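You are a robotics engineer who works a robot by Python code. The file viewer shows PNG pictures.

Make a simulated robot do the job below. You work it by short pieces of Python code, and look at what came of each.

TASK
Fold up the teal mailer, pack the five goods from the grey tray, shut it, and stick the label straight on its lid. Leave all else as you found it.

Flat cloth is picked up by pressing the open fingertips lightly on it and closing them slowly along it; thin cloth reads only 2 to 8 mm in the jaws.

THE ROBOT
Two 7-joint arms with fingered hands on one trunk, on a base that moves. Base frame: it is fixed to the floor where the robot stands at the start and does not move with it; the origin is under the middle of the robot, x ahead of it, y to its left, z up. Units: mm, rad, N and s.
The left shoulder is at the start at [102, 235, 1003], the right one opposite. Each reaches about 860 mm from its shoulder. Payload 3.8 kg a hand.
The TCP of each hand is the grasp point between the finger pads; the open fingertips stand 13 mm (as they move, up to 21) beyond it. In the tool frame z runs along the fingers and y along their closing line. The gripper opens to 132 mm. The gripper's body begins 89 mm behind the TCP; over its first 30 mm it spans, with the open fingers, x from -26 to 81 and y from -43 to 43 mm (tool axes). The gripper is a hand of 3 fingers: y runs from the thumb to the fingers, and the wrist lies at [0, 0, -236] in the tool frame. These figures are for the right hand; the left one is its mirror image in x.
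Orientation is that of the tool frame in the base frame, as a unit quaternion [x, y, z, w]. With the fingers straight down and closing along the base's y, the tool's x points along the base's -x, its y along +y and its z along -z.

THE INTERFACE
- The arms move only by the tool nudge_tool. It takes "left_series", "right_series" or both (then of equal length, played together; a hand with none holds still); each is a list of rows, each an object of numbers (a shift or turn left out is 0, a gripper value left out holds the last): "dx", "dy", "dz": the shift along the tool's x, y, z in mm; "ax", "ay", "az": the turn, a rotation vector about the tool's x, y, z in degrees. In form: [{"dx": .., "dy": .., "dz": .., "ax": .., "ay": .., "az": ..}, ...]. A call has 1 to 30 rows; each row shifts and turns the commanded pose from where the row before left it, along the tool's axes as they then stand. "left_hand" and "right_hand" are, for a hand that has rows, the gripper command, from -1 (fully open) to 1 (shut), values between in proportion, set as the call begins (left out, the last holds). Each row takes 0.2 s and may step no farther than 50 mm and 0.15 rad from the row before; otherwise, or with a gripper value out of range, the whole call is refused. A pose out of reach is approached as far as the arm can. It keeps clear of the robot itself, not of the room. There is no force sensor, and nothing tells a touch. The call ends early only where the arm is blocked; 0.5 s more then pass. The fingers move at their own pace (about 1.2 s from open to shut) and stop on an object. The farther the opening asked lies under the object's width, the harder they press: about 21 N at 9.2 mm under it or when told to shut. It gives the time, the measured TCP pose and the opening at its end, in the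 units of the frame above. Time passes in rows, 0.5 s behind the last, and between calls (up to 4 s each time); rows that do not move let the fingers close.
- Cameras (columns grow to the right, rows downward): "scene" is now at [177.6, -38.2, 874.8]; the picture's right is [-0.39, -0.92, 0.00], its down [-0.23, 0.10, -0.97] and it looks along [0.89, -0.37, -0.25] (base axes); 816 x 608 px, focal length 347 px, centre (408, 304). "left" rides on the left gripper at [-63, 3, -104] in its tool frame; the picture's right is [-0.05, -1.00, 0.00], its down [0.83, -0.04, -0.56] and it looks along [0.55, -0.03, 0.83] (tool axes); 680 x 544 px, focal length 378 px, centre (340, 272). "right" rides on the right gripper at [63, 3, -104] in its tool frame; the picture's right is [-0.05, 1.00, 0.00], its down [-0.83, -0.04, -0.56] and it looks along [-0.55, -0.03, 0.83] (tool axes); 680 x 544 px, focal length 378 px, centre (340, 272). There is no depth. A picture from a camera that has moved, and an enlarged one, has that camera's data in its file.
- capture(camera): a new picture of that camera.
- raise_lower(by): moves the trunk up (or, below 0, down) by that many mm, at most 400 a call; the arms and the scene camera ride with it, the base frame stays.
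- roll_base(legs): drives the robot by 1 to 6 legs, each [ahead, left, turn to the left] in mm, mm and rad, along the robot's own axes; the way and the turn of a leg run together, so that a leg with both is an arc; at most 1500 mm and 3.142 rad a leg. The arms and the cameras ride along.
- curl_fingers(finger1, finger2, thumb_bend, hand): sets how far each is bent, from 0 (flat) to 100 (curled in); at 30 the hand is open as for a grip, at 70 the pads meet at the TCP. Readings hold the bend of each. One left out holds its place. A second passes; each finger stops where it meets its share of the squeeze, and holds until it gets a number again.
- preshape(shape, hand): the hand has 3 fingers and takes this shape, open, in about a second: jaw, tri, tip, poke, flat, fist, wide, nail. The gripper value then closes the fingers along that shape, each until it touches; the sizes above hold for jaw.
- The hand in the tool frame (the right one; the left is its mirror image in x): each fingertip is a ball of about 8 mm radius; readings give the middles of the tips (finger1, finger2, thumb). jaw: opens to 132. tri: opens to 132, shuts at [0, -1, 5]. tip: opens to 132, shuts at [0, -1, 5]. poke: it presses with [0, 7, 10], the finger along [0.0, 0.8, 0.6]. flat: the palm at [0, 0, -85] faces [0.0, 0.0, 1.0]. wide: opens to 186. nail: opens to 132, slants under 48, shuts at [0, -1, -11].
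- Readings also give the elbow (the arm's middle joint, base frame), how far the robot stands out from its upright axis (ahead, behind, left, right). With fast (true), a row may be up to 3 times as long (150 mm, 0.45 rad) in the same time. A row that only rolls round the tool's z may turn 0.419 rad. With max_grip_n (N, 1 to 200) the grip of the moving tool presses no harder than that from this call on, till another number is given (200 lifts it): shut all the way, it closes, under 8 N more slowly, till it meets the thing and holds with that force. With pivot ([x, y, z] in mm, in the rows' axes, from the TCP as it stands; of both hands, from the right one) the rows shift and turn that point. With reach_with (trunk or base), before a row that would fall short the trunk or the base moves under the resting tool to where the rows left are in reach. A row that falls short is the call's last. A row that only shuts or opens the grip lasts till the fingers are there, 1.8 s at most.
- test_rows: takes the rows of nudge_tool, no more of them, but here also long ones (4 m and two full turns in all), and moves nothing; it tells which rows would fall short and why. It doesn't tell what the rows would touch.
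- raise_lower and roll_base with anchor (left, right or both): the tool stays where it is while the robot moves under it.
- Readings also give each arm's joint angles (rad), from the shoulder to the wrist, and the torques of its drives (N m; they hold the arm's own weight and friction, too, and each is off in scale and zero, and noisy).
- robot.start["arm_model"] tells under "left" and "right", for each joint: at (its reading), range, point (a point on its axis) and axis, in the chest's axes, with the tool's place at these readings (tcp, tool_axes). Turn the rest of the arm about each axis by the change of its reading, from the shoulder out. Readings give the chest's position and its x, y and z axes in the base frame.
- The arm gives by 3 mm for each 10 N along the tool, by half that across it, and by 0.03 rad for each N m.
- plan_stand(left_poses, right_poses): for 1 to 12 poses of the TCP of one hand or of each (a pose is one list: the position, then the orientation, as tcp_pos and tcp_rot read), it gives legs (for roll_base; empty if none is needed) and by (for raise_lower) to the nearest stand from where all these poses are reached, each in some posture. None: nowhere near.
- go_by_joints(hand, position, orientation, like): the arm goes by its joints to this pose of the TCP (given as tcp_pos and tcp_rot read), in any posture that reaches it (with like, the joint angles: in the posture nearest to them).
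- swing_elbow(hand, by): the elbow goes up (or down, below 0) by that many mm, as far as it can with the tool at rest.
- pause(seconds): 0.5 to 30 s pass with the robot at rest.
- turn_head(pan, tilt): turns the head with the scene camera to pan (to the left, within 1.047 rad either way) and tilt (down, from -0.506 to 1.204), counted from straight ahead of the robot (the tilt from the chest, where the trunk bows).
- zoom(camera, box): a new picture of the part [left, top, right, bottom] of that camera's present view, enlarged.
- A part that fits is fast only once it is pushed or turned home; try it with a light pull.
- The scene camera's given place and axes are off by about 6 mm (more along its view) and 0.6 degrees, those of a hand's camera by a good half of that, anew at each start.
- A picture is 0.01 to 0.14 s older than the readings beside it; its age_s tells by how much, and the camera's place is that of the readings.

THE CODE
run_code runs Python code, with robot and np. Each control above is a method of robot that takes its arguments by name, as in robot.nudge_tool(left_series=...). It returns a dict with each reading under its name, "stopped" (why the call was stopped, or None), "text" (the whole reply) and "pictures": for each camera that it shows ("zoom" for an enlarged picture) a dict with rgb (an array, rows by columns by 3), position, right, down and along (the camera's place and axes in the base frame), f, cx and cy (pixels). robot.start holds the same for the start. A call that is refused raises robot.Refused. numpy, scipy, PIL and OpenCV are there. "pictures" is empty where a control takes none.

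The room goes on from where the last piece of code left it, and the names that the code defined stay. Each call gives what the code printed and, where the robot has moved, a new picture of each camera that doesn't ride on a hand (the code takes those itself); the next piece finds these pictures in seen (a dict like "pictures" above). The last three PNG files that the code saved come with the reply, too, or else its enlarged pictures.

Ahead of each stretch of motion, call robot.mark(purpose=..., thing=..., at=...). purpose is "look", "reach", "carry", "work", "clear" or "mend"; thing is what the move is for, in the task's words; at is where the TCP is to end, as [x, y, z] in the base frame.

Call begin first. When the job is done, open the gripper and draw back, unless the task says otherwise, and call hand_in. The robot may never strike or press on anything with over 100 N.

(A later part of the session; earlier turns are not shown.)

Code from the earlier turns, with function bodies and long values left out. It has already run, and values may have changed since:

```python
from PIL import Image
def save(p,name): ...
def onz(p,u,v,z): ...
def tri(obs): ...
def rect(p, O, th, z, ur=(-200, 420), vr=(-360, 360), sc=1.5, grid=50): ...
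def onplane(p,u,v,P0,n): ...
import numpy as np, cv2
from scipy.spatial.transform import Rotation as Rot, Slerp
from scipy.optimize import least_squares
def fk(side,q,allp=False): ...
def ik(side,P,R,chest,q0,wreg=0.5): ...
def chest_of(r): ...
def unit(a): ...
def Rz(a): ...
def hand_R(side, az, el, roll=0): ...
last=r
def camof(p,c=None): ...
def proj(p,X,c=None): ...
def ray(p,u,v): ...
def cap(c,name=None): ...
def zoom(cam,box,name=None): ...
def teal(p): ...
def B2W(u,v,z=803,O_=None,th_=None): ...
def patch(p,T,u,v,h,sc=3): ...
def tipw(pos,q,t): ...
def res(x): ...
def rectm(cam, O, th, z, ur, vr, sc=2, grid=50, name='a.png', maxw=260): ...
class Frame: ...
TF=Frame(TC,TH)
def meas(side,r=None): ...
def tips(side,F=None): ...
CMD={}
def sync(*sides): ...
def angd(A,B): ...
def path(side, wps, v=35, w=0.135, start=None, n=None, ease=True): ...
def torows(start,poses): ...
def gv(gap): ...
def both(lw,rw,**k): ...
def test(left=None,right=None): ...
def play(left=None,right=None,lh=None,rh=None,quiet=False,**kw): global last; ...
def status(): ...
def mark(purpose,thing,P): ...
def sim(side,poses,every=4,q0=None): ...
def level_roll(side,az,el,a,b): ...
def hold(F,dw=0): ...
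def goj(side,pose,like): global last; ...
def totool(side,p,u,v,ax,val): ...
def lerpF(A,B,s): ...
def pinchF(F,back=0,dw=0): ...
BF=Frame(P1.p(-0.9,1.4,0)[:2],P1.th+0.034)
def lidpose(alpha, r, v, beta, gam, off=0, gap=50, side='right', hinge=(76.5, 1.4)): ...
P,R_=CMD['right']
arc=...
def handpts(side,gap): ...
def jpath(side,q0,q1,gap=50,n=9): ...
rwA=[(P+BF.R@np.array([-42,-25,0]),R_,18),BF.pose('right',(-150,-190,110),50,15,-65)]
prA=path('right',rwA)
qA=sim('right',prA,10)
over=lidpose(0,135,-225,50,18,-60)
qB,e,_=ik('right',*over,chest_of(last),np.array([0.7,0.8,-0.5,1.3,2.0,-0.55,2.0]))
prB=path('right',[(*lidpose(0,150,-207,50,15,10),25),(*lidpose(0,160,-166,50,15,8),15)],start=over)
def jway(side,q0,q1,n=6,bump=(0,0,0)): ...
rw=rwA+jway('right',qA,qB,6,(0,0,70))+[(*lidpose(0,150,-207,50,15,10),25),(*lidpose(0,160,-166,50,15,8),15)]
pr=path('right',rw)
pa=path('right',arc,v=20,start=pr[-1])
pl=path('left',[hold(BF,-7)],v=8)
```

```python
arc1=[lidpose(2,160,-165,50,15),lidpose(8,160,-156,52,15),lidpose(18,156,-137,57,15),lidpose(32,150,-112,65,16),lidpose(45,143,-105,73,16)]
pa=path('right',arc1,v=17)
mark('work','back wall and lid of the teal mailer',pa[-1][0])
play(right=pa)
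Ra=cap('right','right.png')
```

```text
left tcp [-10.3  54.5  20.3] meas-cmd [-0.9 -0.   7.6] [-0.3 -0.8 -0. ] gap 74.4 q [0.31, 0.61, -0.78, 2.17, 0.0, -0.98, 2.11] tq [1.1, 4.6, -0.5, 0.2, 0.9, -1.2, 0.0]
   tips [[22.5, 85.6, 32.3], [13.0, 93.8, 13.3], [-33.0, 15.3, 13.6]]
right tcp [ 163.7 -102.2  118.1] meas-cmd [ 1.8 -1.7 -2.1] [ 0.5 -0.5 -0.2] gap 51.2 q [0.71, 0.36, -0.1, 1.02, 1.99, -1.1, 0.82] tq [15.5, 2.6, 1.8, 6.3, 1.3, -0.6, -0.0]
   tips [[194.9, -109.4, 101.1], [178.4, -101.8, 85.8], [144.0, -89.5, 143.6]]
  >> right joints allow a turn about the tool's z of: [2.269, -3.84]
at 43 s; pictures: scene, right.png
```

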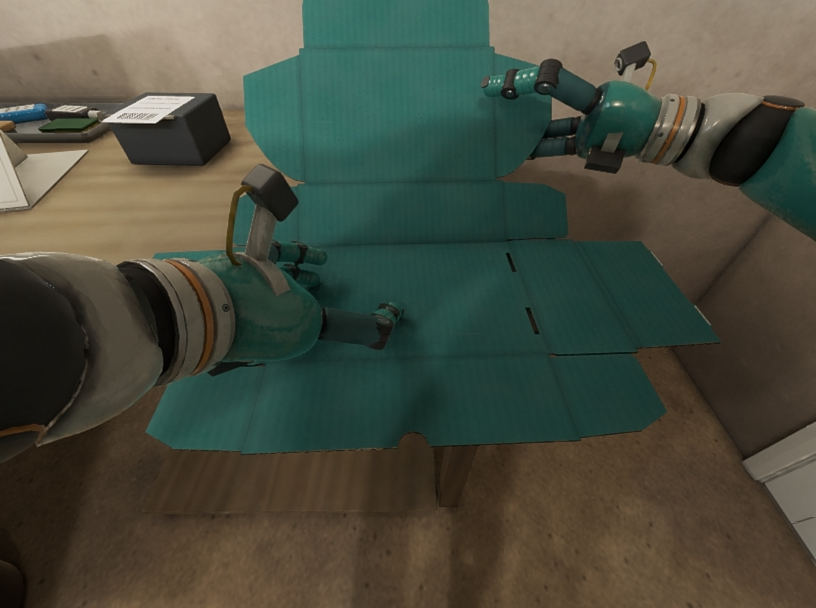

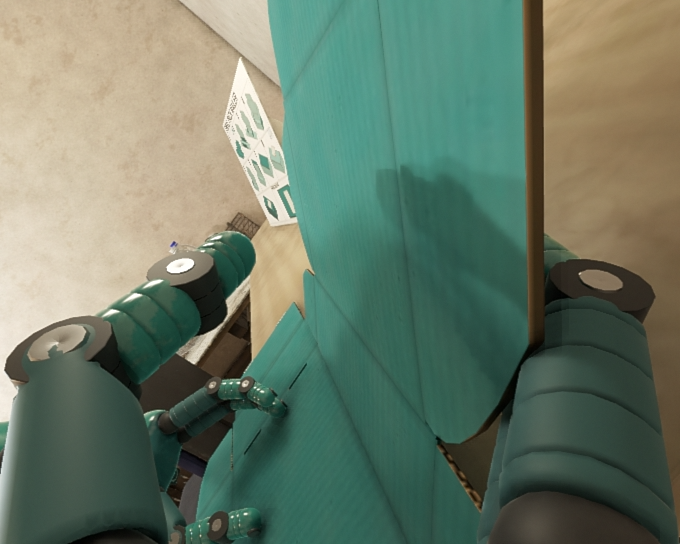

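```python
lib4=r'''
def mir(pl): return [(u,-v) for u,v in pl]
def mu(pl): return [(-u,v) for u,v in pl]
ear=[(79,117.3),(147.5,117.3),(144.5,165),(131,189.5),(83,189.5),(80,186)]
dust=[(151,110),(153,122),(162,138),(180,154),(214,173.5),(270.5,173.5),(292,110)]
outer=[(-78,120.2),(78,120.2),(78,194),(-78,194)]; spine=[(-73.5,193.3),(73.5,193.3),(73.5,199.5),(-73.5,199.5)]
inner=[(-73,199.5),(73,199.5),(71,271),(55,271),(54,274),(27,274),(26,271),(-26,271),(-27,274),(-54,274),(-55,271),(-71,271)]
PAN={'base':(None,None,None,[(-76.5,-120.2),(76.5,-120.2),(76.5,120.2),(-76.5,120.2)]),
 'front':('base',(-76.5,0),(0,1),[(-76.5,-117.3),(-149.5,-117.3),(-149.5,-10),(-139.5,0),(-149.5,10),(-149.5,117.3),(-76.5,117.3)]),
 'back':('base',(76.5,0),(0,-1),[(76.5,-117.3),(149.7,-117.3),(149.7,117.3),(76.5,117.3)]),
 'lid':('back',(149.7,0),(0,-1),[(149.7,-110),(299.3,-110),(299.3,110),(149.7,110)]),
 'tuck':('lid',(299.3,0),(0,-1),[(299.3,-105.5),(346,-105.5),(361,-99),(366.5,-85),(366.5,85),(361,99),(346,105.5),(299.3,105.5)])}
for S,s,f in(('L',1,lambda a:a),('R',-1,mir)):
    PAN['earF'+S]=('front',(0,s*117.3),(s,0),f(mu(ear))); PAN['earB'+S]=('back',(0,s*117.3),(s,0),f(ear)); PAN['dust'+S]=('lid',(0,s*110),(s,0),f(dust))
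    PAN['out'+S]=('base',(0,s*120.2),(s,0),f(outer)); PAN['sp'+S]=('out'+S,(0,s*193.3),(s,0),f(spine)); PAN['in'+S]=('sp'+S,(0,s*199.5),(s,0),f(inner))
ANG={k:0.0 for k in PAN if k!='base'}; ANG.update(du=0.,dv=0.,dth=0.,dw=0.,pitch=0.,rollb=0.)
def panT(k,A):
    if k=='base': return Rz(np.radians(A['dth']))@Rot.from_euler('yx',[A['pitch'],A['rollb']],degrees=True).as_matrix(),np.array([A['du'],A['dv'],1.4+A['dw']])
    par,h,ax,_=PAN[k]; R,t=panT(par,A); Ri=Rot.from_rotvec(np.r_[ax,0]*np.radians(A[k])).as_matrix(); h=np.r_[h,0.]
    return R@Ri,R@(h-Ri@h)+t
def pp(k,uv,A=None,n=0):
    R,t=panT(k,ANG if A is None else A); uv=np.array(uv,float); return np.concatenate([uv,n+0*uv[...,:1]],-1)@R.T+t
def ppw(k,uv,A=None,n=0): return BF.O+pp(k,uv,A,n)@BF.R.T
def overlay(p,name=None,A=None,sc=1,only=None,n=0):
    im=cv2.resize(p['rgb'],None,fx=sc,fy=sc,interpolation=cv2.INTER_CUBIC)
    for k in(only or PAN):
        X=ppw(k,PAN[k][3],A,n); X=np.vstack([np.linspace(a,b,6) for a,b in zip(X,np.roll(X,-1,0))]); o,R,_=camof(p); ok=(X-o)@R[:,2]>15
        q=(proj(p,X)*sc-0.5)*8
        for a,b,o1,o2 in zip(q,q[1:],ok,ok[1:]):
            if o1 and o2 and abs(a).max()<1e6 and abs(b).max()<1e6: cv2.line(im,tuple(int(x) for x in a),tuple(int(x) for x in b),(255,80,80),1,cv2.LINE_AA,3)
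    if name: Image.fromarray(im).save(name)
    return im
def fitbox(obs,free,apply=True):
    def f(x):
        A=dict(ANG); A.update(zip(free,x)); return np.r_[np.concatenate([proj(o[0],ppw(o[1],o[2],A,o[4] if len(o)>4 else 1.4))-o[3] for o in obs]),0.01*(x-x0)]
    x0=np.array([ANG[k] for k in free],float); s=least_squares(f,x0)
    print({k:round(float(v),1) for k,v in zip(free,s.x)},'res',s.fun[:2*len(obs)].round(1))
    if apply: ANG.update(zip(free,map(float,s.x)))
def rebase():
    global BF
    BF=Frame(BF.p(ANG['du'],ANG['dv'],0)[:2],BF.th+np.radians(ANG['dth'])); ANG.update(du=0.,dv=0.,dth=0.)
'''
open('lib4.py','w').write(lib4); exec(lib4)
Sa=cap('scene'); ANG.update(back=40,lid=5)
fitbox([(Sa,'base',(40.5,-114.3),(510.5,262)),(Sa,'base',(-40.5,-114.3),(532,320)),(Sa,'front',(-149.5,117.3),(241,453)),(Sa,'front',(-149.5,-117.3),(580,440)),
 (Sa,'back',(149.7,-110),(497,179)),(Sa,'back',(149.7,110),(298,182)),(Sa,'lid',(299.3,110),(299,48)),(Sa,'lid',(299.3,-110),(494,46)),(Sa,'dustR',(270.5,-173.5),(550,64)),(Sa,'dustL',(270.5,173.5),(244,76))],['du','dv','dth','back','lid','dustR','dustL','pitch','dw','rollb'])
overlay(Sa,'a.png',sc=1.5);
```

```text
{'du': 0.8, 'dv': 2.0, 'dth': 0.6, 'back': 44.1, 'lid': -2.1, 'dustR': 10.1, 'dustL': -4.7, 'pitch': -1.8, 'dw': 1.8, 'rollb': 0.1} res [-0.6  0.1 -0.6  0.2 -0.5  0.9 -0.1 -0.8  0.2 -1.4  3.4 -1.  -1.1 -0.3
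 -1.1  0.8  2.   0.7 -1.   0.8]
at 43 s; pictures: a.png
```

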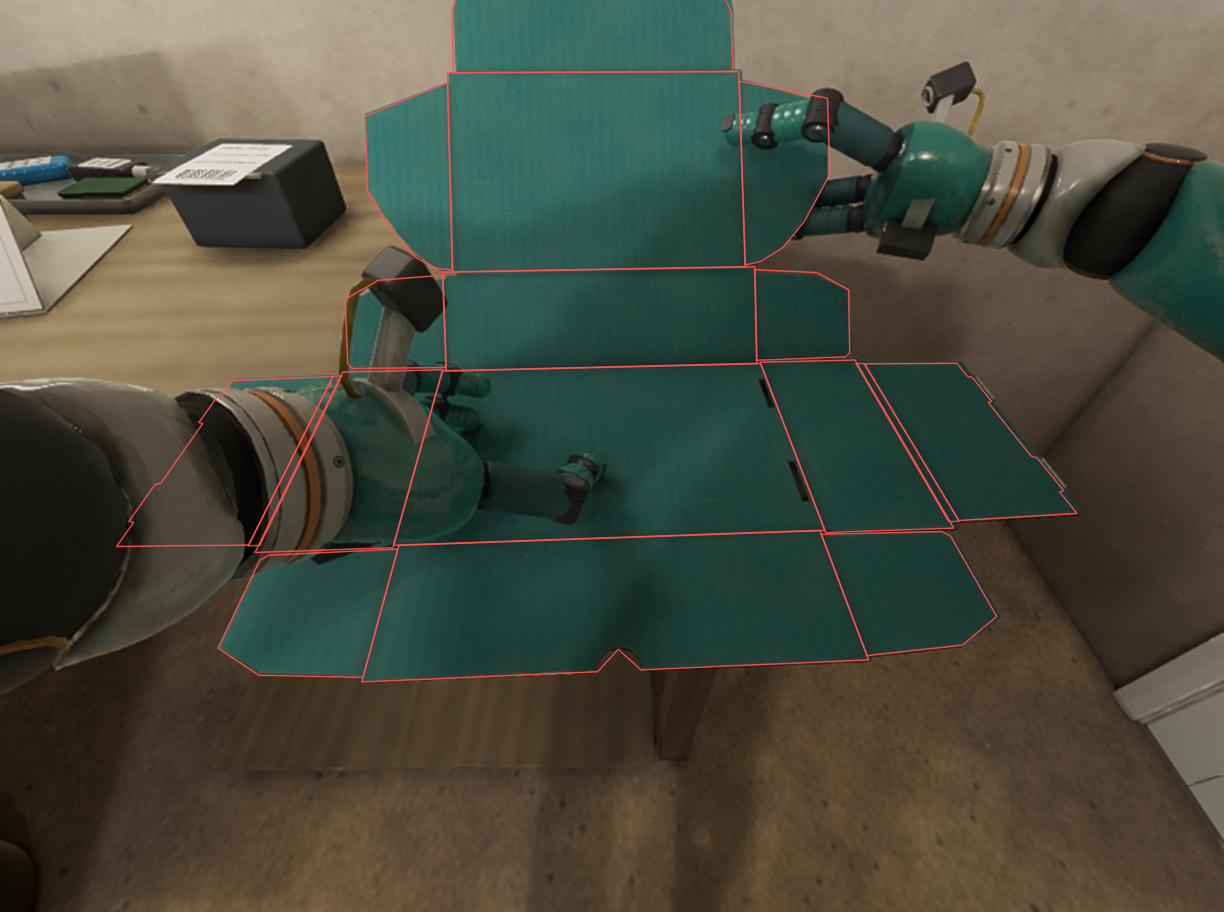

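```python
arc2=[lidpose(60,138,-105,82,13),lidpose(75,135,-105,90,10),lidpose(90,135,-105,96,7),lidpose(112,135,-105,98,5)]
pa=path('right',arc2,v=20)
mark('work','back wall and lid of the teal mailer',pa[-1][0])
play(right=pa)
Sa=cap('scene'); Ra=cap('right'); ANG.update(back=112,lid=0,dustR=5,dustL=0,pitch=-1,dw=1,rollb=0); overlay(Sa,'a.png',sc=1.25); overlay(Ra,'b.png');
```

```text
left tcp [-11.1  52.4  18.8] meas-cmd [-1.7 -2.   6.1] [-1.  -0.2 -0.6] gap 73.6 q [0.31, 0.61, -0.78, 2.16, 0.03, -0.96, 2.11] tq [2.9, 5.7, 0.4, 0.5, 0.2, -1.1, -0.2]
   tips [[22.2, 83.3, 30.1], [12.6, 91.5, 11.1], [-34.3, 13.4, 12.9]]
right tcp [   5.6 -107.1  117.8] meas-cmd [ 1.9 -0.5 -0. ] [ 0.1 -0.1 -0.1] gap 49.3 q [0.39, 0.43, -0.04, 1.56, 1.87, -1.34, -0.16] tq [9.3, 4.5, 1.9, 4.7, 0.7, -0.2, 0.1]
   tips [[32.1, -102.7, 140.5], [41.0, -106.1, 118.7], [-25.6, -99.9, 104.4]]
  >> right joints allow a turn about the tool's z of: [3.665, -2.793]
at 46 s; pictures: scene, a.png, b.png
```

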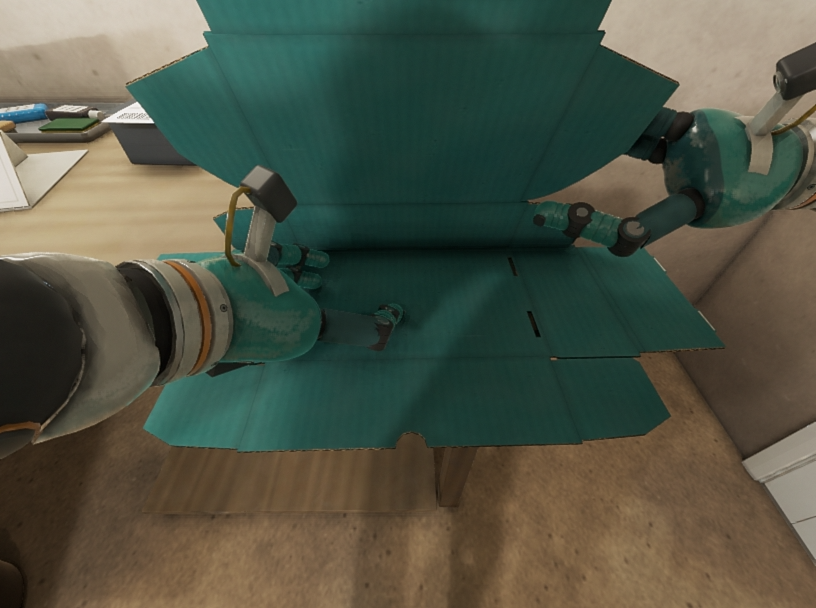

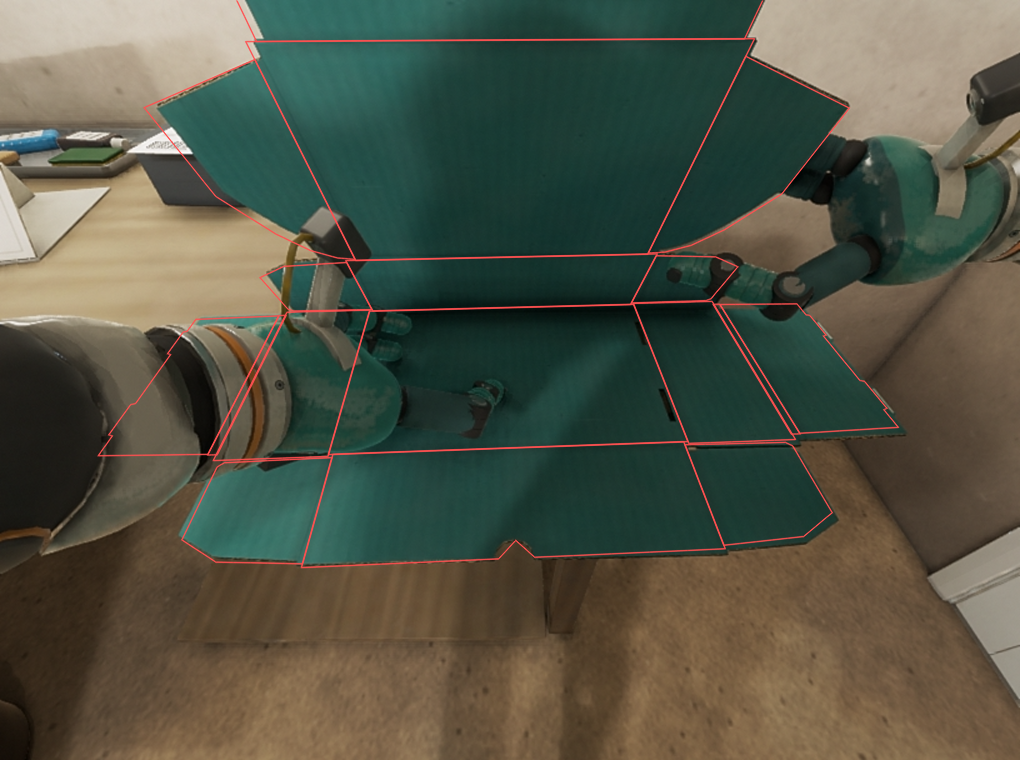

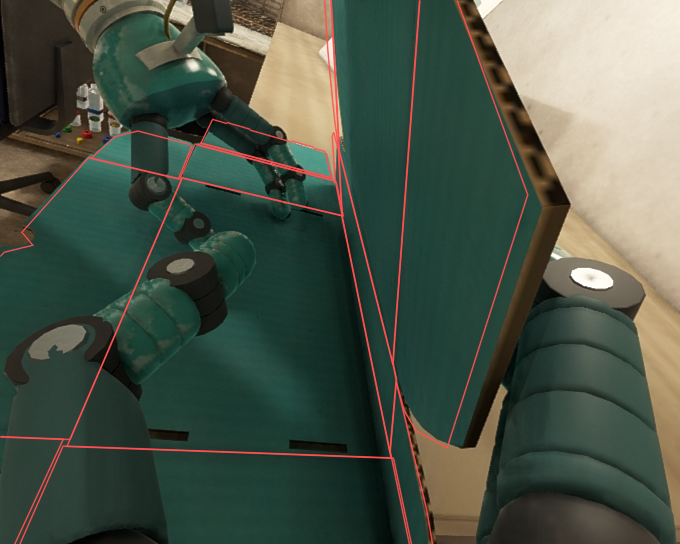

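```python
ANG.update(du=0,dv=0,dth=0,pitch=0,dw=0,rollb=0,dustR=0)
pa=path('right',[lidpose(100,135,-105,97,5),lidpose(88,135,-108,96,5)],v=18)
mark('work','back wall and lid of the teal mailer',pa[-1][0])
play(right=pa,quiet=True)
Sa=cap('scene'); Ra=cap('right'); ANG.update(back=88); overlay(Sa,'a.png',sc=1.25); overlay(Ra,'b.png');
```

```text
at 47 s; pictures: scene, a.png, b.png
```

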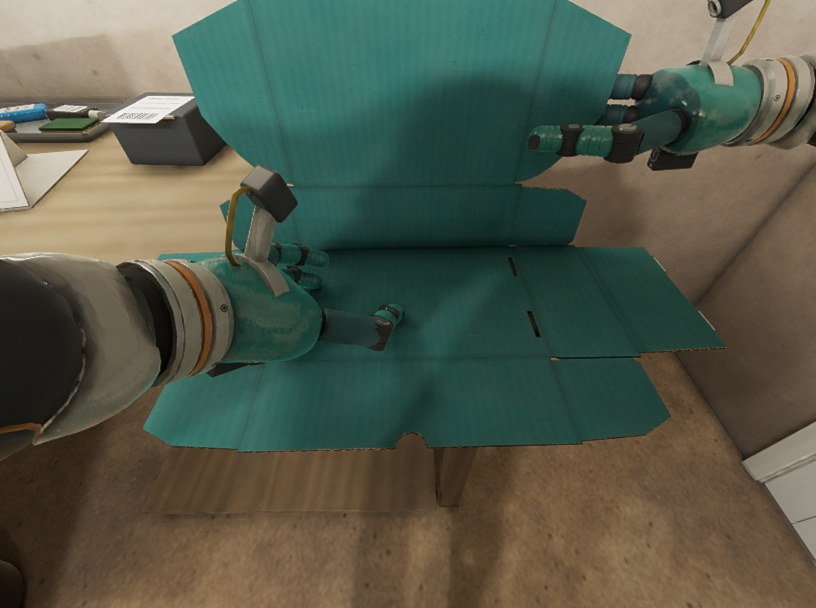

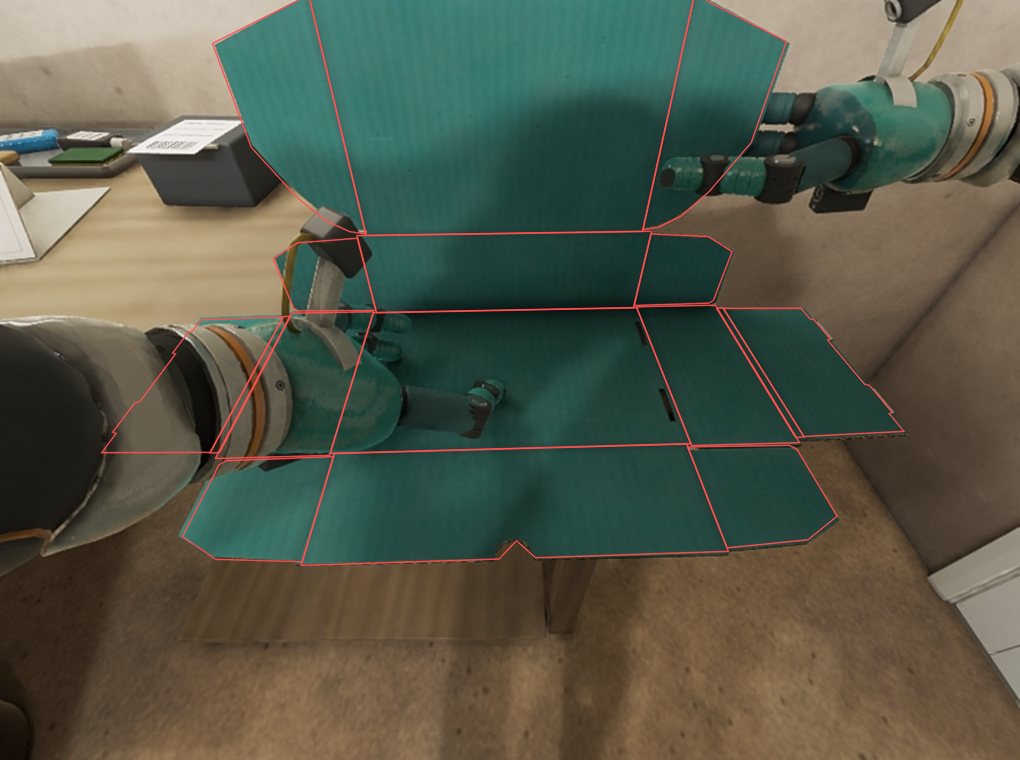

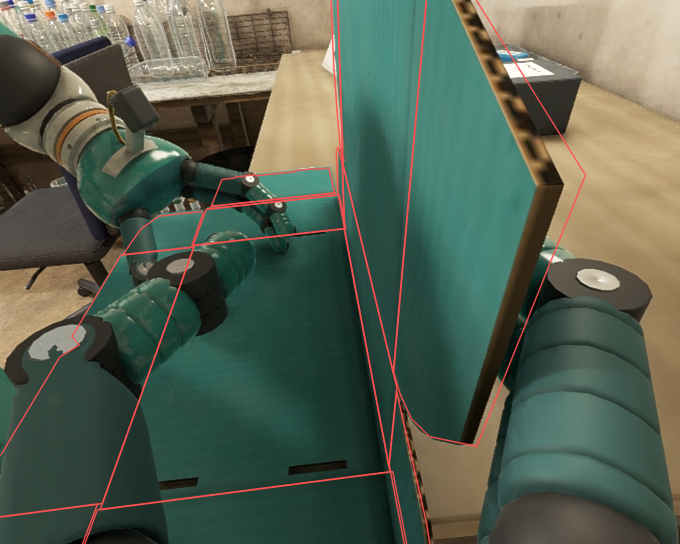

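```python
pa=path('right',[lidpose(105,135,-105,98,5),lidpose(125,135,-105,98,4)],v=22)
mark('work','back wall and lid of the teal mailer',pa[-1][0])
play(right=pa,quiet=True)
Sa=cap('scene'); ANG.update(back=125); overlay(Sa,'c.png')
pa=path('right',[lidpose(110,135,-105,98,5),lidpose(95,135,-105,97,4),lidpose(76,135,-108,94,4)],v=22)
play(right=pa,quiet=True)
Sa=cap('scene'); Ra=cap('right'); ANG.update(back=76); overlay(Sa,'a.png',sc=1.25); overlay(Ra,'b.png');
```

```text
at 51 s; pictures: scene, c.png, a.png, b.png
```

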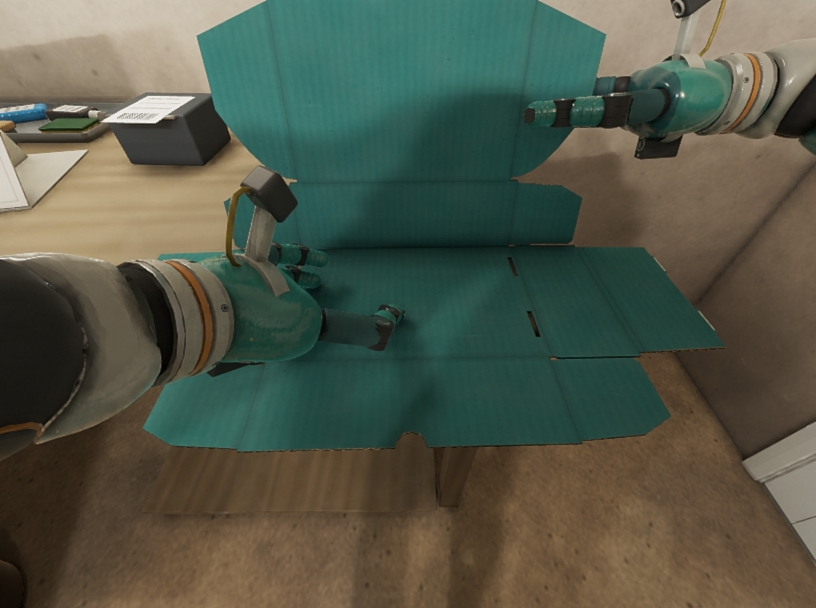

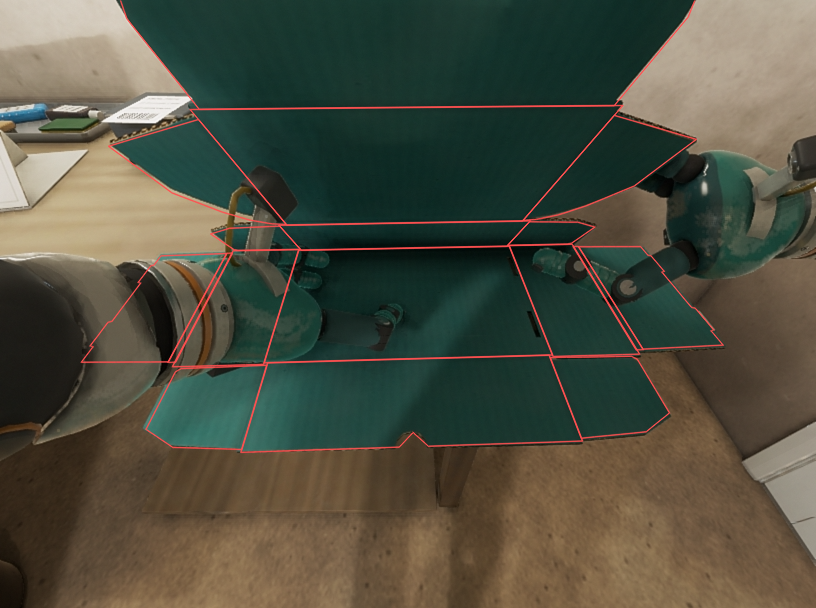

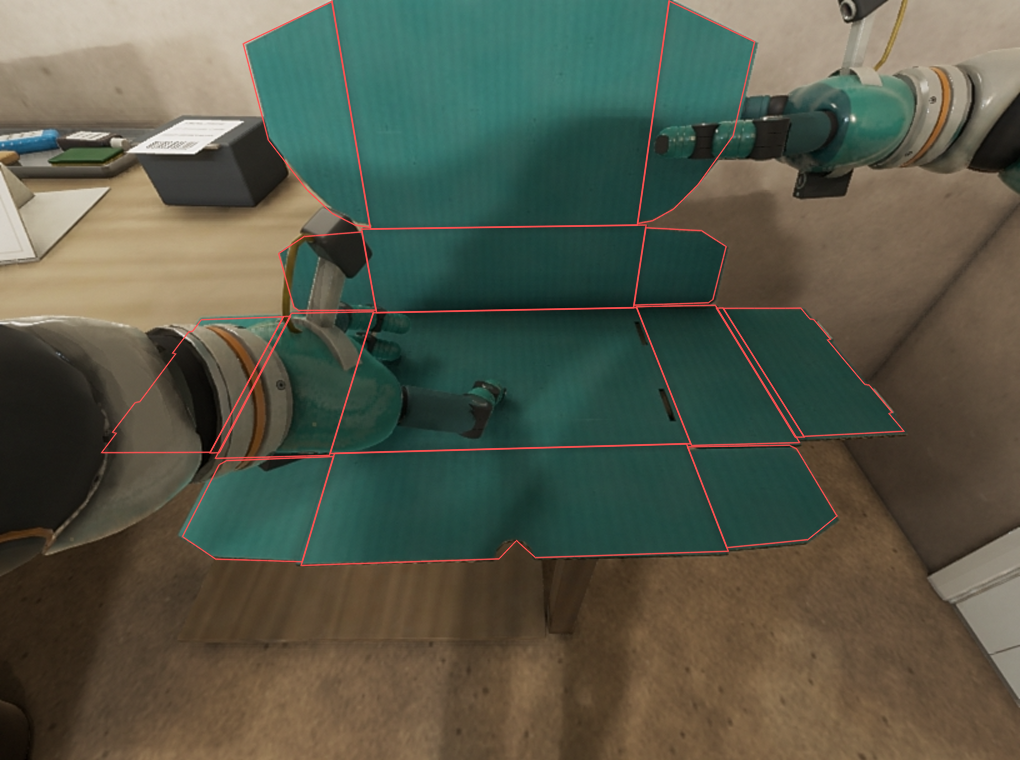

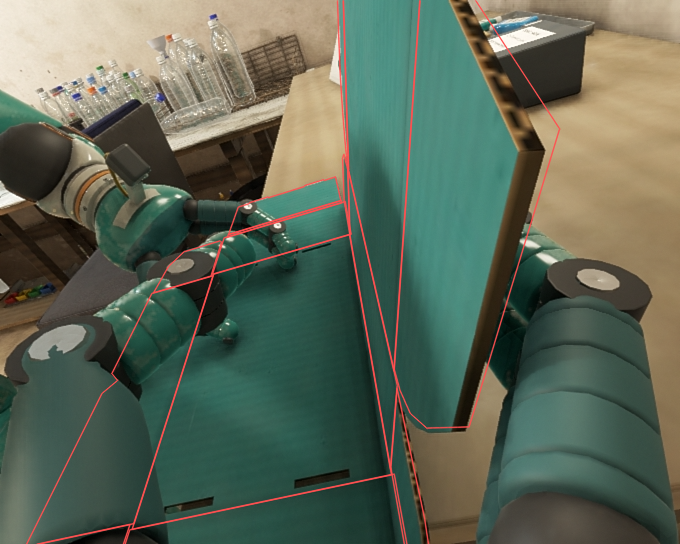

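```python
pa=path('right',[lidpose(64,137,-110,86,8),lidpose(54,140,-112,79,10)],v=18)
mark('work','back wall and lid of the teal mailer',pa[-1][0])
play(right=pa,quiet=True)
Sa=cap('scene'); Ra=cap('right'); ANG.update(back=54,dustR=4); overlay(Sa,'a.png',sc=1.25); overlay(Ra,'b.png');
```

```text
at 52 s; pictures: scene, a.png, b.png
```

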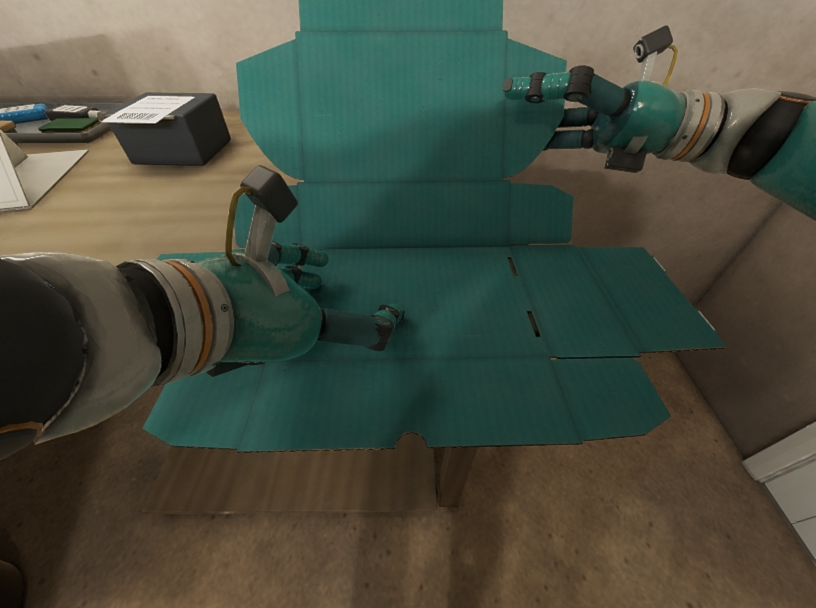

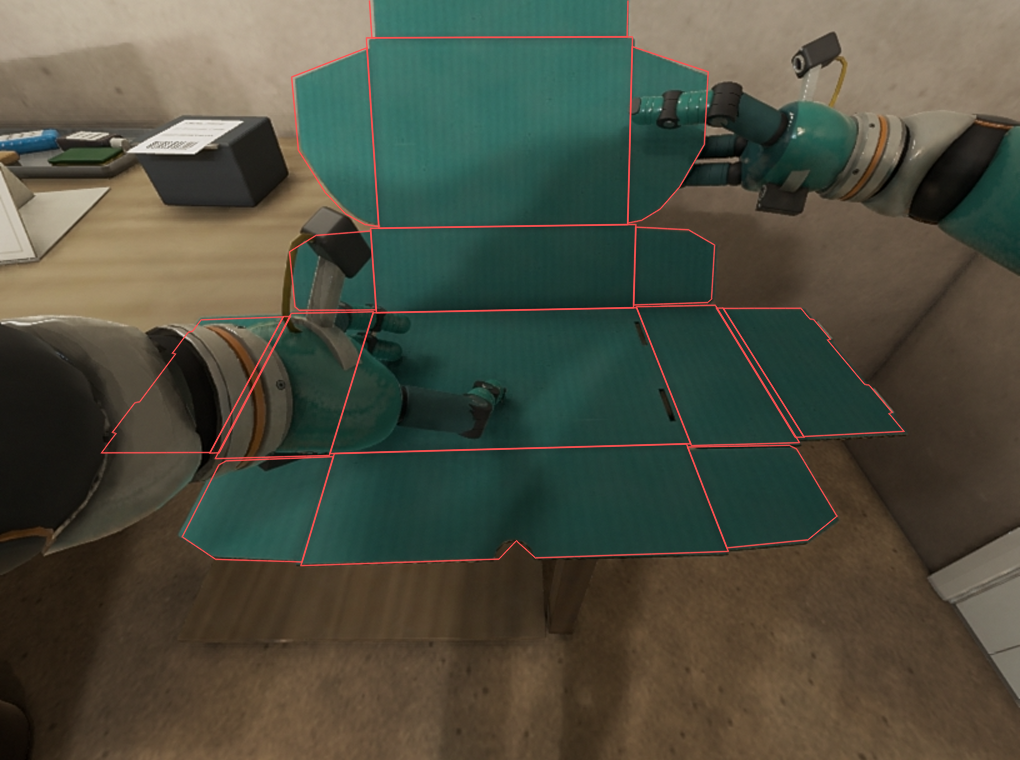

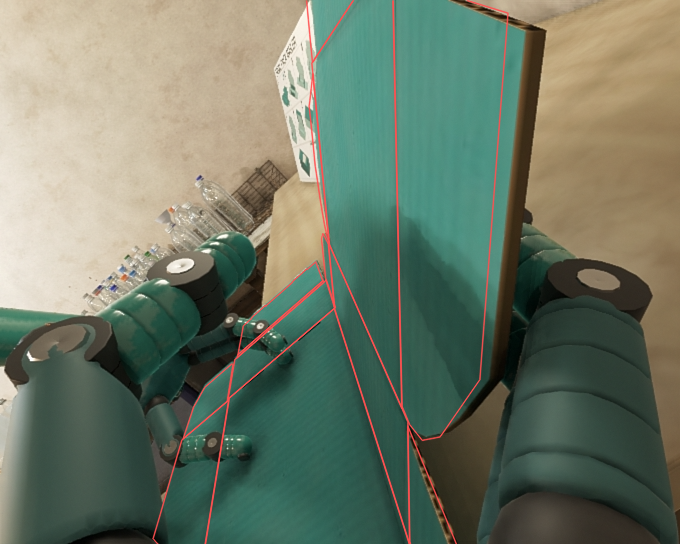

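```python
pa=path('right',[lidpose(42,144,-115,71,14),lidpose(30,150,-125,63,15)],v=18)
mark('work','back wall and lid of the teal mailer',pa[-1][0])
play(right=pa)
Sa=cap('scene'); Ra=cap('right'); ANG.update(back=30,dustR=3); overlay(Sa,'a.png',sc=1.25); overlay(Ra,'b.png');
```

```text
left tcp [-11.3  52.7  18.8] meas-cmd [-1.8 -1.8  6.1] [-1.1 -0.3 -0.5] gap 72.8 q [0.31, 0.61, -0.78, 2.16, 0.03, -0.96, 2.11] tq [3.0, 5.8, 0.4, 0.2, 0.2, -1.0, -0.2]
   tips [[22.0, 83.7, 30.1], [12.5, 91.4, 10.0], [-34.5, 13.3, 11.7]]
right tcp [ 197.  -123.7   97.6] meas-cmd [ 0.7 -2.5 -0.2] [ 0.1 -0.  -0.1] gap 51.0 q [0.74, 0.35, -0.1, 0.89, 2.02, -1.01, 1.01] tq [13.8, 4.6, 2.2, 5.6, 0.7, 0.1, 0.0]
   tips [[221.8, -132.8, 73.3], [203.0, -120.8, 62.8], [186.2, -112.3, 128.5]]
  >> right joints allow a turn about the tool's z of: [2.094, -4.014]
at 54 s; pictures: scene, a.png, b.png
```

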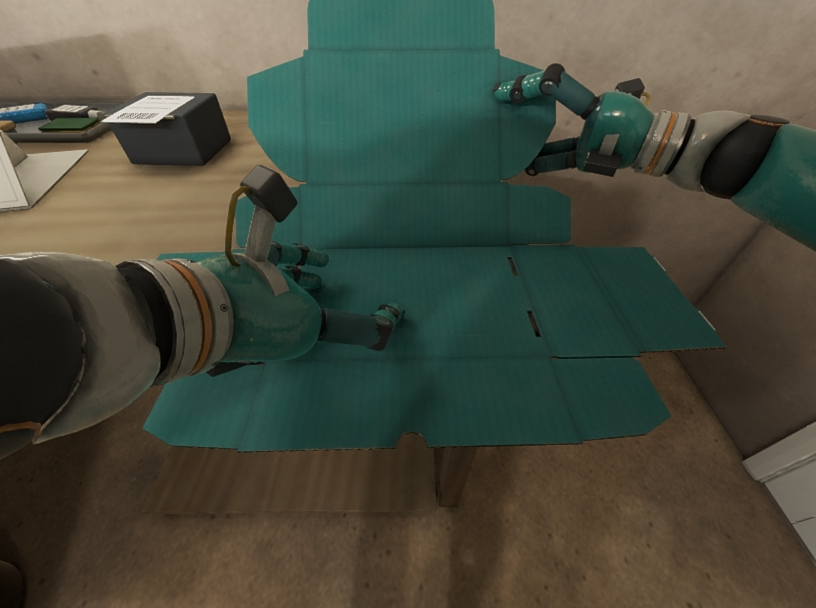

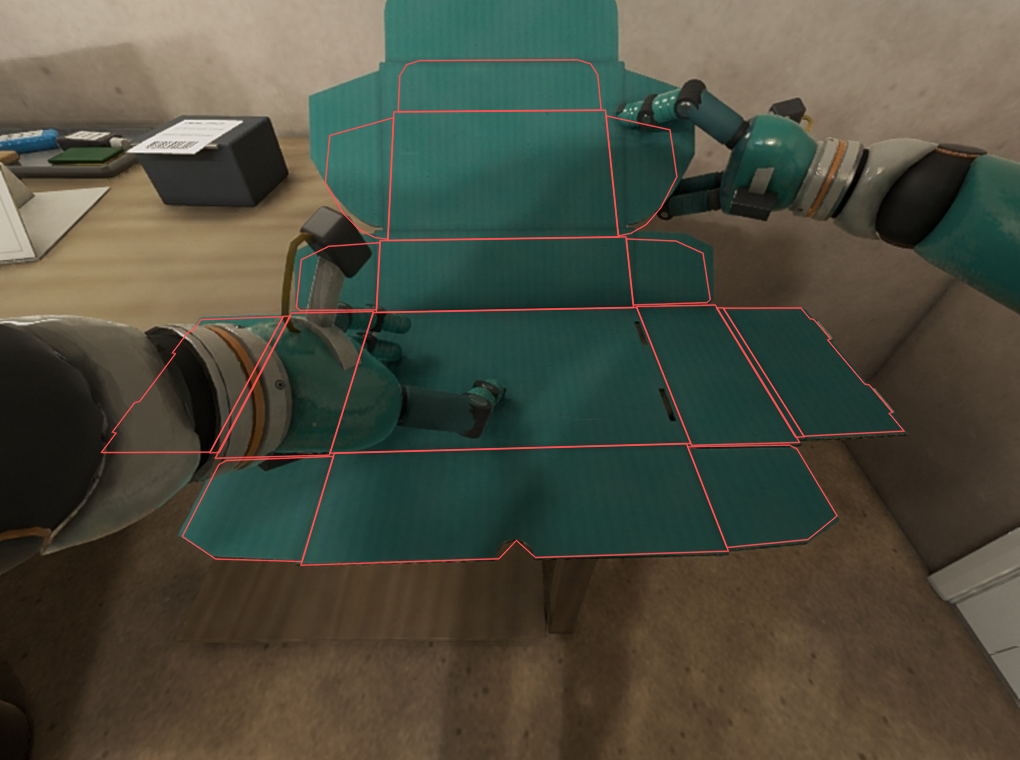

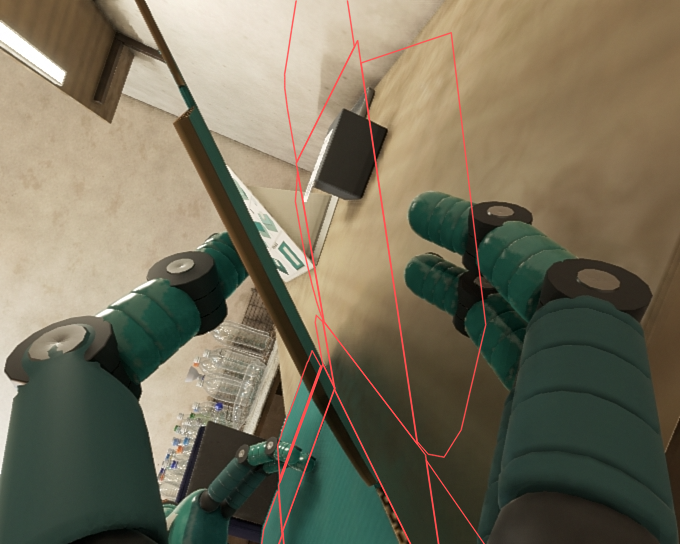

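```python
lib5=r'''
def bend_of(gap): return 70-gap*40/132.
def handsph(side,b):
    # b: bends (finger1,finger2,thumb); spheres x,y,z,r with part names
    s=1 if side=='right' else -1; out=[];nm=[]; B=[10,30,48,55,70]
    for name,x,sg,bb in(('f1',12*s,1,b[0]),('f2',-12*s,1,b[1]),('th',0,-1,b[2])):
        I=lambda a:np.interp(bb,B,a)
        tip=(I([100,74,45.5,33,8]),I([-10,4.5,4.3,4.5,6])); dip=(I([90,71,48,39,21]),I([-32,-19,-21,-19,-13]))
        pip=(I([64,55,50,47,36]) if sg>0 else I([66,57,56,55,47]),I([-58,-50,-48,-46,-42])); base=(27,-92)
        for (a,c,r0,r1,n,lab) in((tip,dip,8,9.5,4,'D'),(dip,pip,9.5,11,4,'M'),(pip,base,11.5,11,6,'P')):
            for i,t in enumerate(np.linspace(0,1,n,endpoint=False)):
                out.append((x,sg*(a[0]+(c[0]-a[0])*t),a[1]+(c[1]-a[1])*t,r0+(r1-r0)*t)); nm.append(name+(lab if(lab!='D' or i) else'T'))
    for y in(-19,0,19):
        for z in(-112,-135): out.append((0,y,z,27)); nm.append('palm')
    for z,r in((-160,36),(-190,36),(-236,45),(-270,45)): out.append((0,0,z,r)); nm.append('wrist')
    for x,z in((63,-110),(73,-123),(83,-135),(45,-122)): out.append((s*x,3,z,13)); nm.append('cam')
    for z in(-118,-142): out.append((-s*34,0,z,13)); nm.append('block')
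    return np.array(out,float),nm
def polyd(q,poly):
    a=np.array(poly,float); b=np.roll(a,-1,0); d=b-a; t=np.clip(((q[:,None]-a)*d).sum(-1)/(d*d).sum(-1),0,1)
    e=np.linalg.norm(q[:,None]-(a+t[...,None]*d),axis=-1).min(1)
    c=((a[:,1]>q[:,None,1])!=(b[:,1]>q[:,None,1]))&(q[:,None,0]<d[:,0]*(q[:,None,1]-a[:,1])/(d[:,1]+1e-9)+a[:,0])
    return np.where(c.sum(1)%2==1,0,e)
def sphw(side,pose,b):
    S,nm=handsph(side,[b]*3 if np.isscalar(b) else b); return pose[0]+S[:,:3]@pose[1].T,S[:,3],nm
def clear(side,pose,b,A=None,lim=8,other=None):
    A={**ANG,**(A or{})}; W,r,nm=sphw(side,pose,b); X=BF.inv(W); out=[]
    for k in PAN:
        R,t=panT(k,A); Y=(X-t)@R; d=np.hypot(polyd(Y[:,:2],PAN[k][3]),np.maximum(abs(Y[:,2])-1.4,0))-r; i=d.argmin()
        if d[i]<lim: out.append('%s-%s%s %.0f'%(nm[i],k,'+' if Y[i,2]>0 else'-',d[i]))
    T=TF.inv(W); d=np.linalg.norm(np.c_[np.maximum(-T[:,0],0),np.maximum(-T[:,1],0),np.maximum(np.maximum(T[:,2],-T[:,2]-32),0)],axis=1)-r; i=d.argmin()
    if d[i]<lim: out.append('%s-table %.0f'%(nm[i],d[i]))
    if other is not None:
        W2,r2,n2=sphw('left' if side=='right' else'right',*other); d=np.linalg.norm(W[:,None]-W2,axis=-1)-r[:,None]-r2; i,j=np.unravel_index(d.argmin(),d.shape)
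        if d[i,j]<lim+20: out.append('%s-OTHER%s %.0f'%(nm[i],n2[j],d[i,j]))
    return ', '.join(out)
def drawhand(im,p,side,pose,b,sc=1):
    W,r,nm=sphw(side,pose,b); o,R,_=camof(p)
    for X,rr in zip(W,r):
        z=(X-o)@R[:,2]
        if z>30: q=proj(p,X)*sc; cv2.circle(im,(int(q[0]),int(q[1])),int(rr*p['f']*sc/z),(255,255,0),1,cv2.LINE_AA)
    return im
'''
open('lib5.py','w').write(lib5); exec(lib5)
ANG.update(back=47,dustR=2)
im=overlay(Sa,sc=1.5); drawhand(im,Sa,'right',meas('right'),55,1.5); drawhand(im,Sa,'left',meas('left'),48,1.5); Image.fromarray(im).save('a.png')
print(clear('right',meas('right'),55)); print(clear('left',meas('left'),48))
```

```text
thT-lid+ -4, thT-dustR+ -4
f2T-base+ 0, f2T-table 3
at 54 s; pictures: a.png
```

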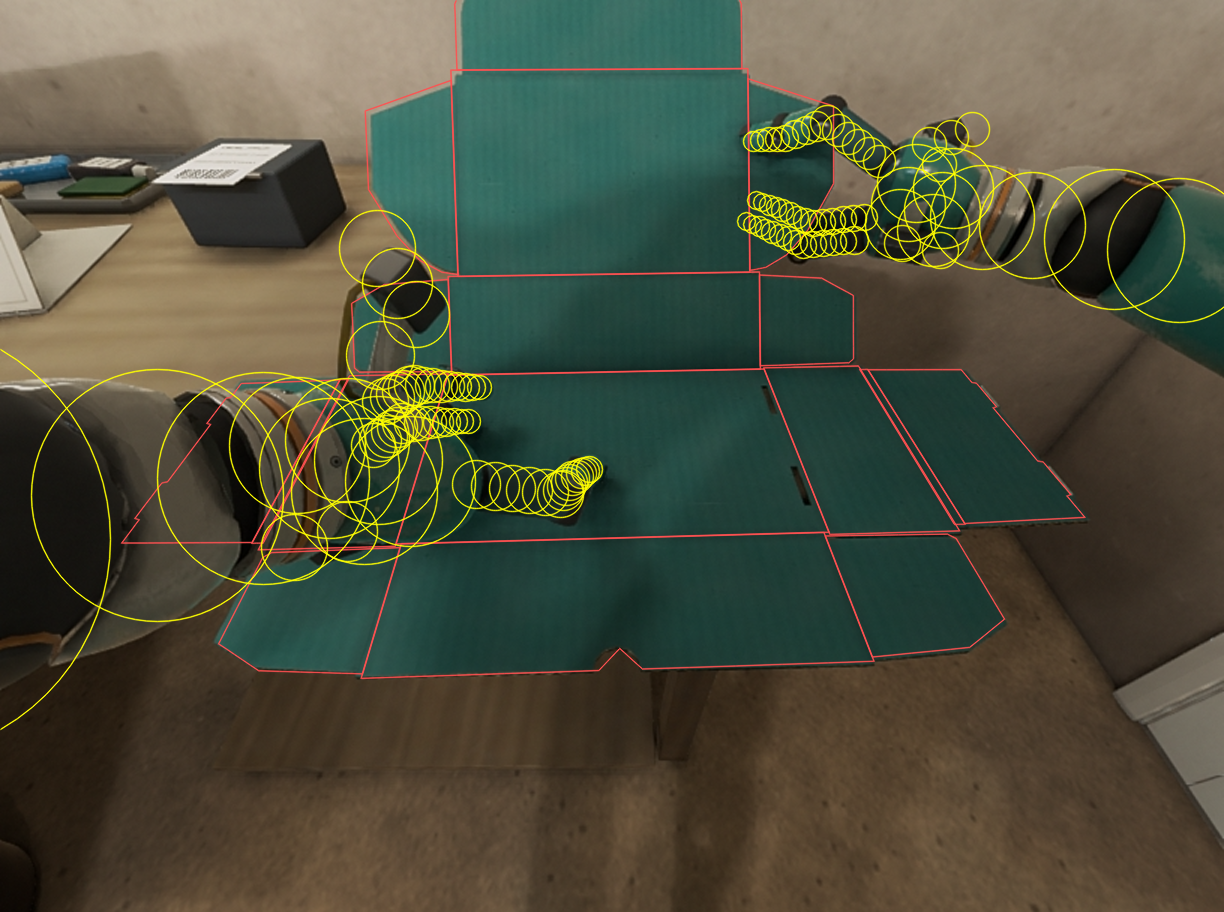

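```python
def lidpose2(alpha,r,v,beta,gam,rho,ty=33,off=0):
    a,b,g=np.radians([alpha,beta,gam]); rad=np.array([np.cos(a),0,np.sin(a)]); nin=np.array([-np.sin(a),0,np.cos(a)]); V=np.array([0,1.,0])
    z=np.cos(g)*(np.cos(b)*rad+np.sin(b)*V)-np.sin(g)*nin; y=unit(-nin-(-nin@z)*z); R=np.c_[np.cross(y,z),y,z]@Rz(np.radians(rho))
    tip=np.array([76.5,0,1.4])+r*rad+v*V-nin*(1.4+8+off+12*abs(R[:,0]@nin))
    return BF.p(tip-R@np.array([0,ty,4.5])),BF.R@R
def holdS(dw=0,v=232,az=-80,el=45,u=15):
    fa=[12,45,4.3]; fb=[0,-46,4.3]
    return BF.pose('left',(u,v,10.8+dw),az,el,level_roll('left',az,el,fa,fb),tip=(np.array(fa)+fb)/2)
keys=[(48,143,-108,72,12,0),(62,138,-105,78,8,5),(80,132,-102,82,3,18),(100,126,-100,84,-2,35),(120,120,-100,84,-8,52),(140,115,-100,82,-14,66),(155,112,-100,78,-20,74),(168,110,-100,74,-25,80)]
q=np.array(last['right_joint angles'])
for k in keys:
    ps=lidpose2(*k); q,e,_=ik('right',*ps,chest_of(last),q)
    print(k,[round(float(a),2) for a in q],round(e,1),'|',clear('right',ps,[55,55,30],dict(back=k[0]),other=(holdS(),48)),'|',clear('left',holdS(),48,dict(back=k[0])))
pl=path('left',[hold(BF,30),holdS(40,v=190,az=-65,el=43,u=10),(*holdS(-8),14)]); sim('left',pl,3); test(left=pl)
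```

```text
(48, 143, -108, 72, 12, 0) [0.71, 0.35, -0.07, 0.96, 2.05, -1.18, 0.71] 0.0 | f2D-lid- -0, f1P-dustR- -7 | f2T-inL+ 0, f2T-table 3
(62, 138, -105, 78, 8, 5) [0.71, 0.36, -0.06, 0.97, 2.08, -1.34, 0.55] 0.0 | f2T-lid- -0, f1P-dustR- -2 | f2T-inL+ 0, f2T-table 3
(80, 132, -102, 82, 3, 18) [0.69, 0.38, -0.07, 1.02, 2.11, -1.47, 0.48] 0.0 | f2T-lid- -0, f2D-dustR- 2 | f2T-inL+ 0, f2T-table 3
(100, 126, -100, 84, -2, 35) [0.65, 0.41, -0.1, 1.11, 2.11, -1.57, 0.46] 0.0 | f2T-lid- -0, f2D-dustR- 2 | f2T-inL+ 0, f2T-table 3
(120, 120, -100, 84, -8, 52) [0.61, 0.45, -0.14, 1.17, 2.08, -1.65, 0.42] 0.0 | f2T-lid- 0, f2D-dustR- 2 | f2T-inL+ 0, f2T-table 3
(140, 115, -100, 82, -14, 66) [0.58, 0.48, -0.18, 1.24, 2.01, -1.7, 0.32] 0.0 | f2T-lid- 0, thP-dustR+ -12 | f2T-inL+ 0, f2T-table 3
(155, 112, -100, 78, -20, 74) [0.58, 0.5, -0.23, 1.28, 1.92, -1.72, 0.18] 0.0 | f2T-lid- 0, thD-dustR- -7 | f2T-inL+ 0, f2T-table 3
(168, 110, -100, 74, -25, 80) [0.56, 0.52, -0.28, 1.34, 1.81, -1.7, 0.07] 0.0 | f2T-lid- 0, thT-dustR- -4 | f2T-inL+ 0, f2T-table 3
0 [0.34, 0.62, -0.76, 2.2, 0.05, -1.04, 2.1] err 0.0 elbow [-323.  406.  114.] wrist [-177.  151.  169.]
3 [0.48, 1.02, -0.75, 2.19, 0.63, -0.75, 1.84] err 0.0 elbow [-290.  494.  214.] wrist [-129.  242.  204.]
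6 [0.55, 1.25, -0.72, 1.92, 1.68, -0.67, 0.76] err 0.0 elbow [-291.  529.  283.] wrist [-59. 352. 219.]
9 [0.54, 1.18, -0.67, 1.72, 1.89, -0.86, 0.37] err 0.0 elbow [-288.  521.  266.] wrist [-28. 389. 197.]
11 [0.55, 1.13, -0.68, 1.61, 1.91, -0.94, 0.22] err 0.0 elbow [-279.  511.  252.] wrist [-14. 395. 177.]
left_series every row is in reach
left fingertips at the last pose, as now bent (base frame): [[489.0, -48.0, 820.0], [494.0, -31.0, 804.0], [402.0, -25.0, 804.0]]
at 54 s; pictures: scene
```

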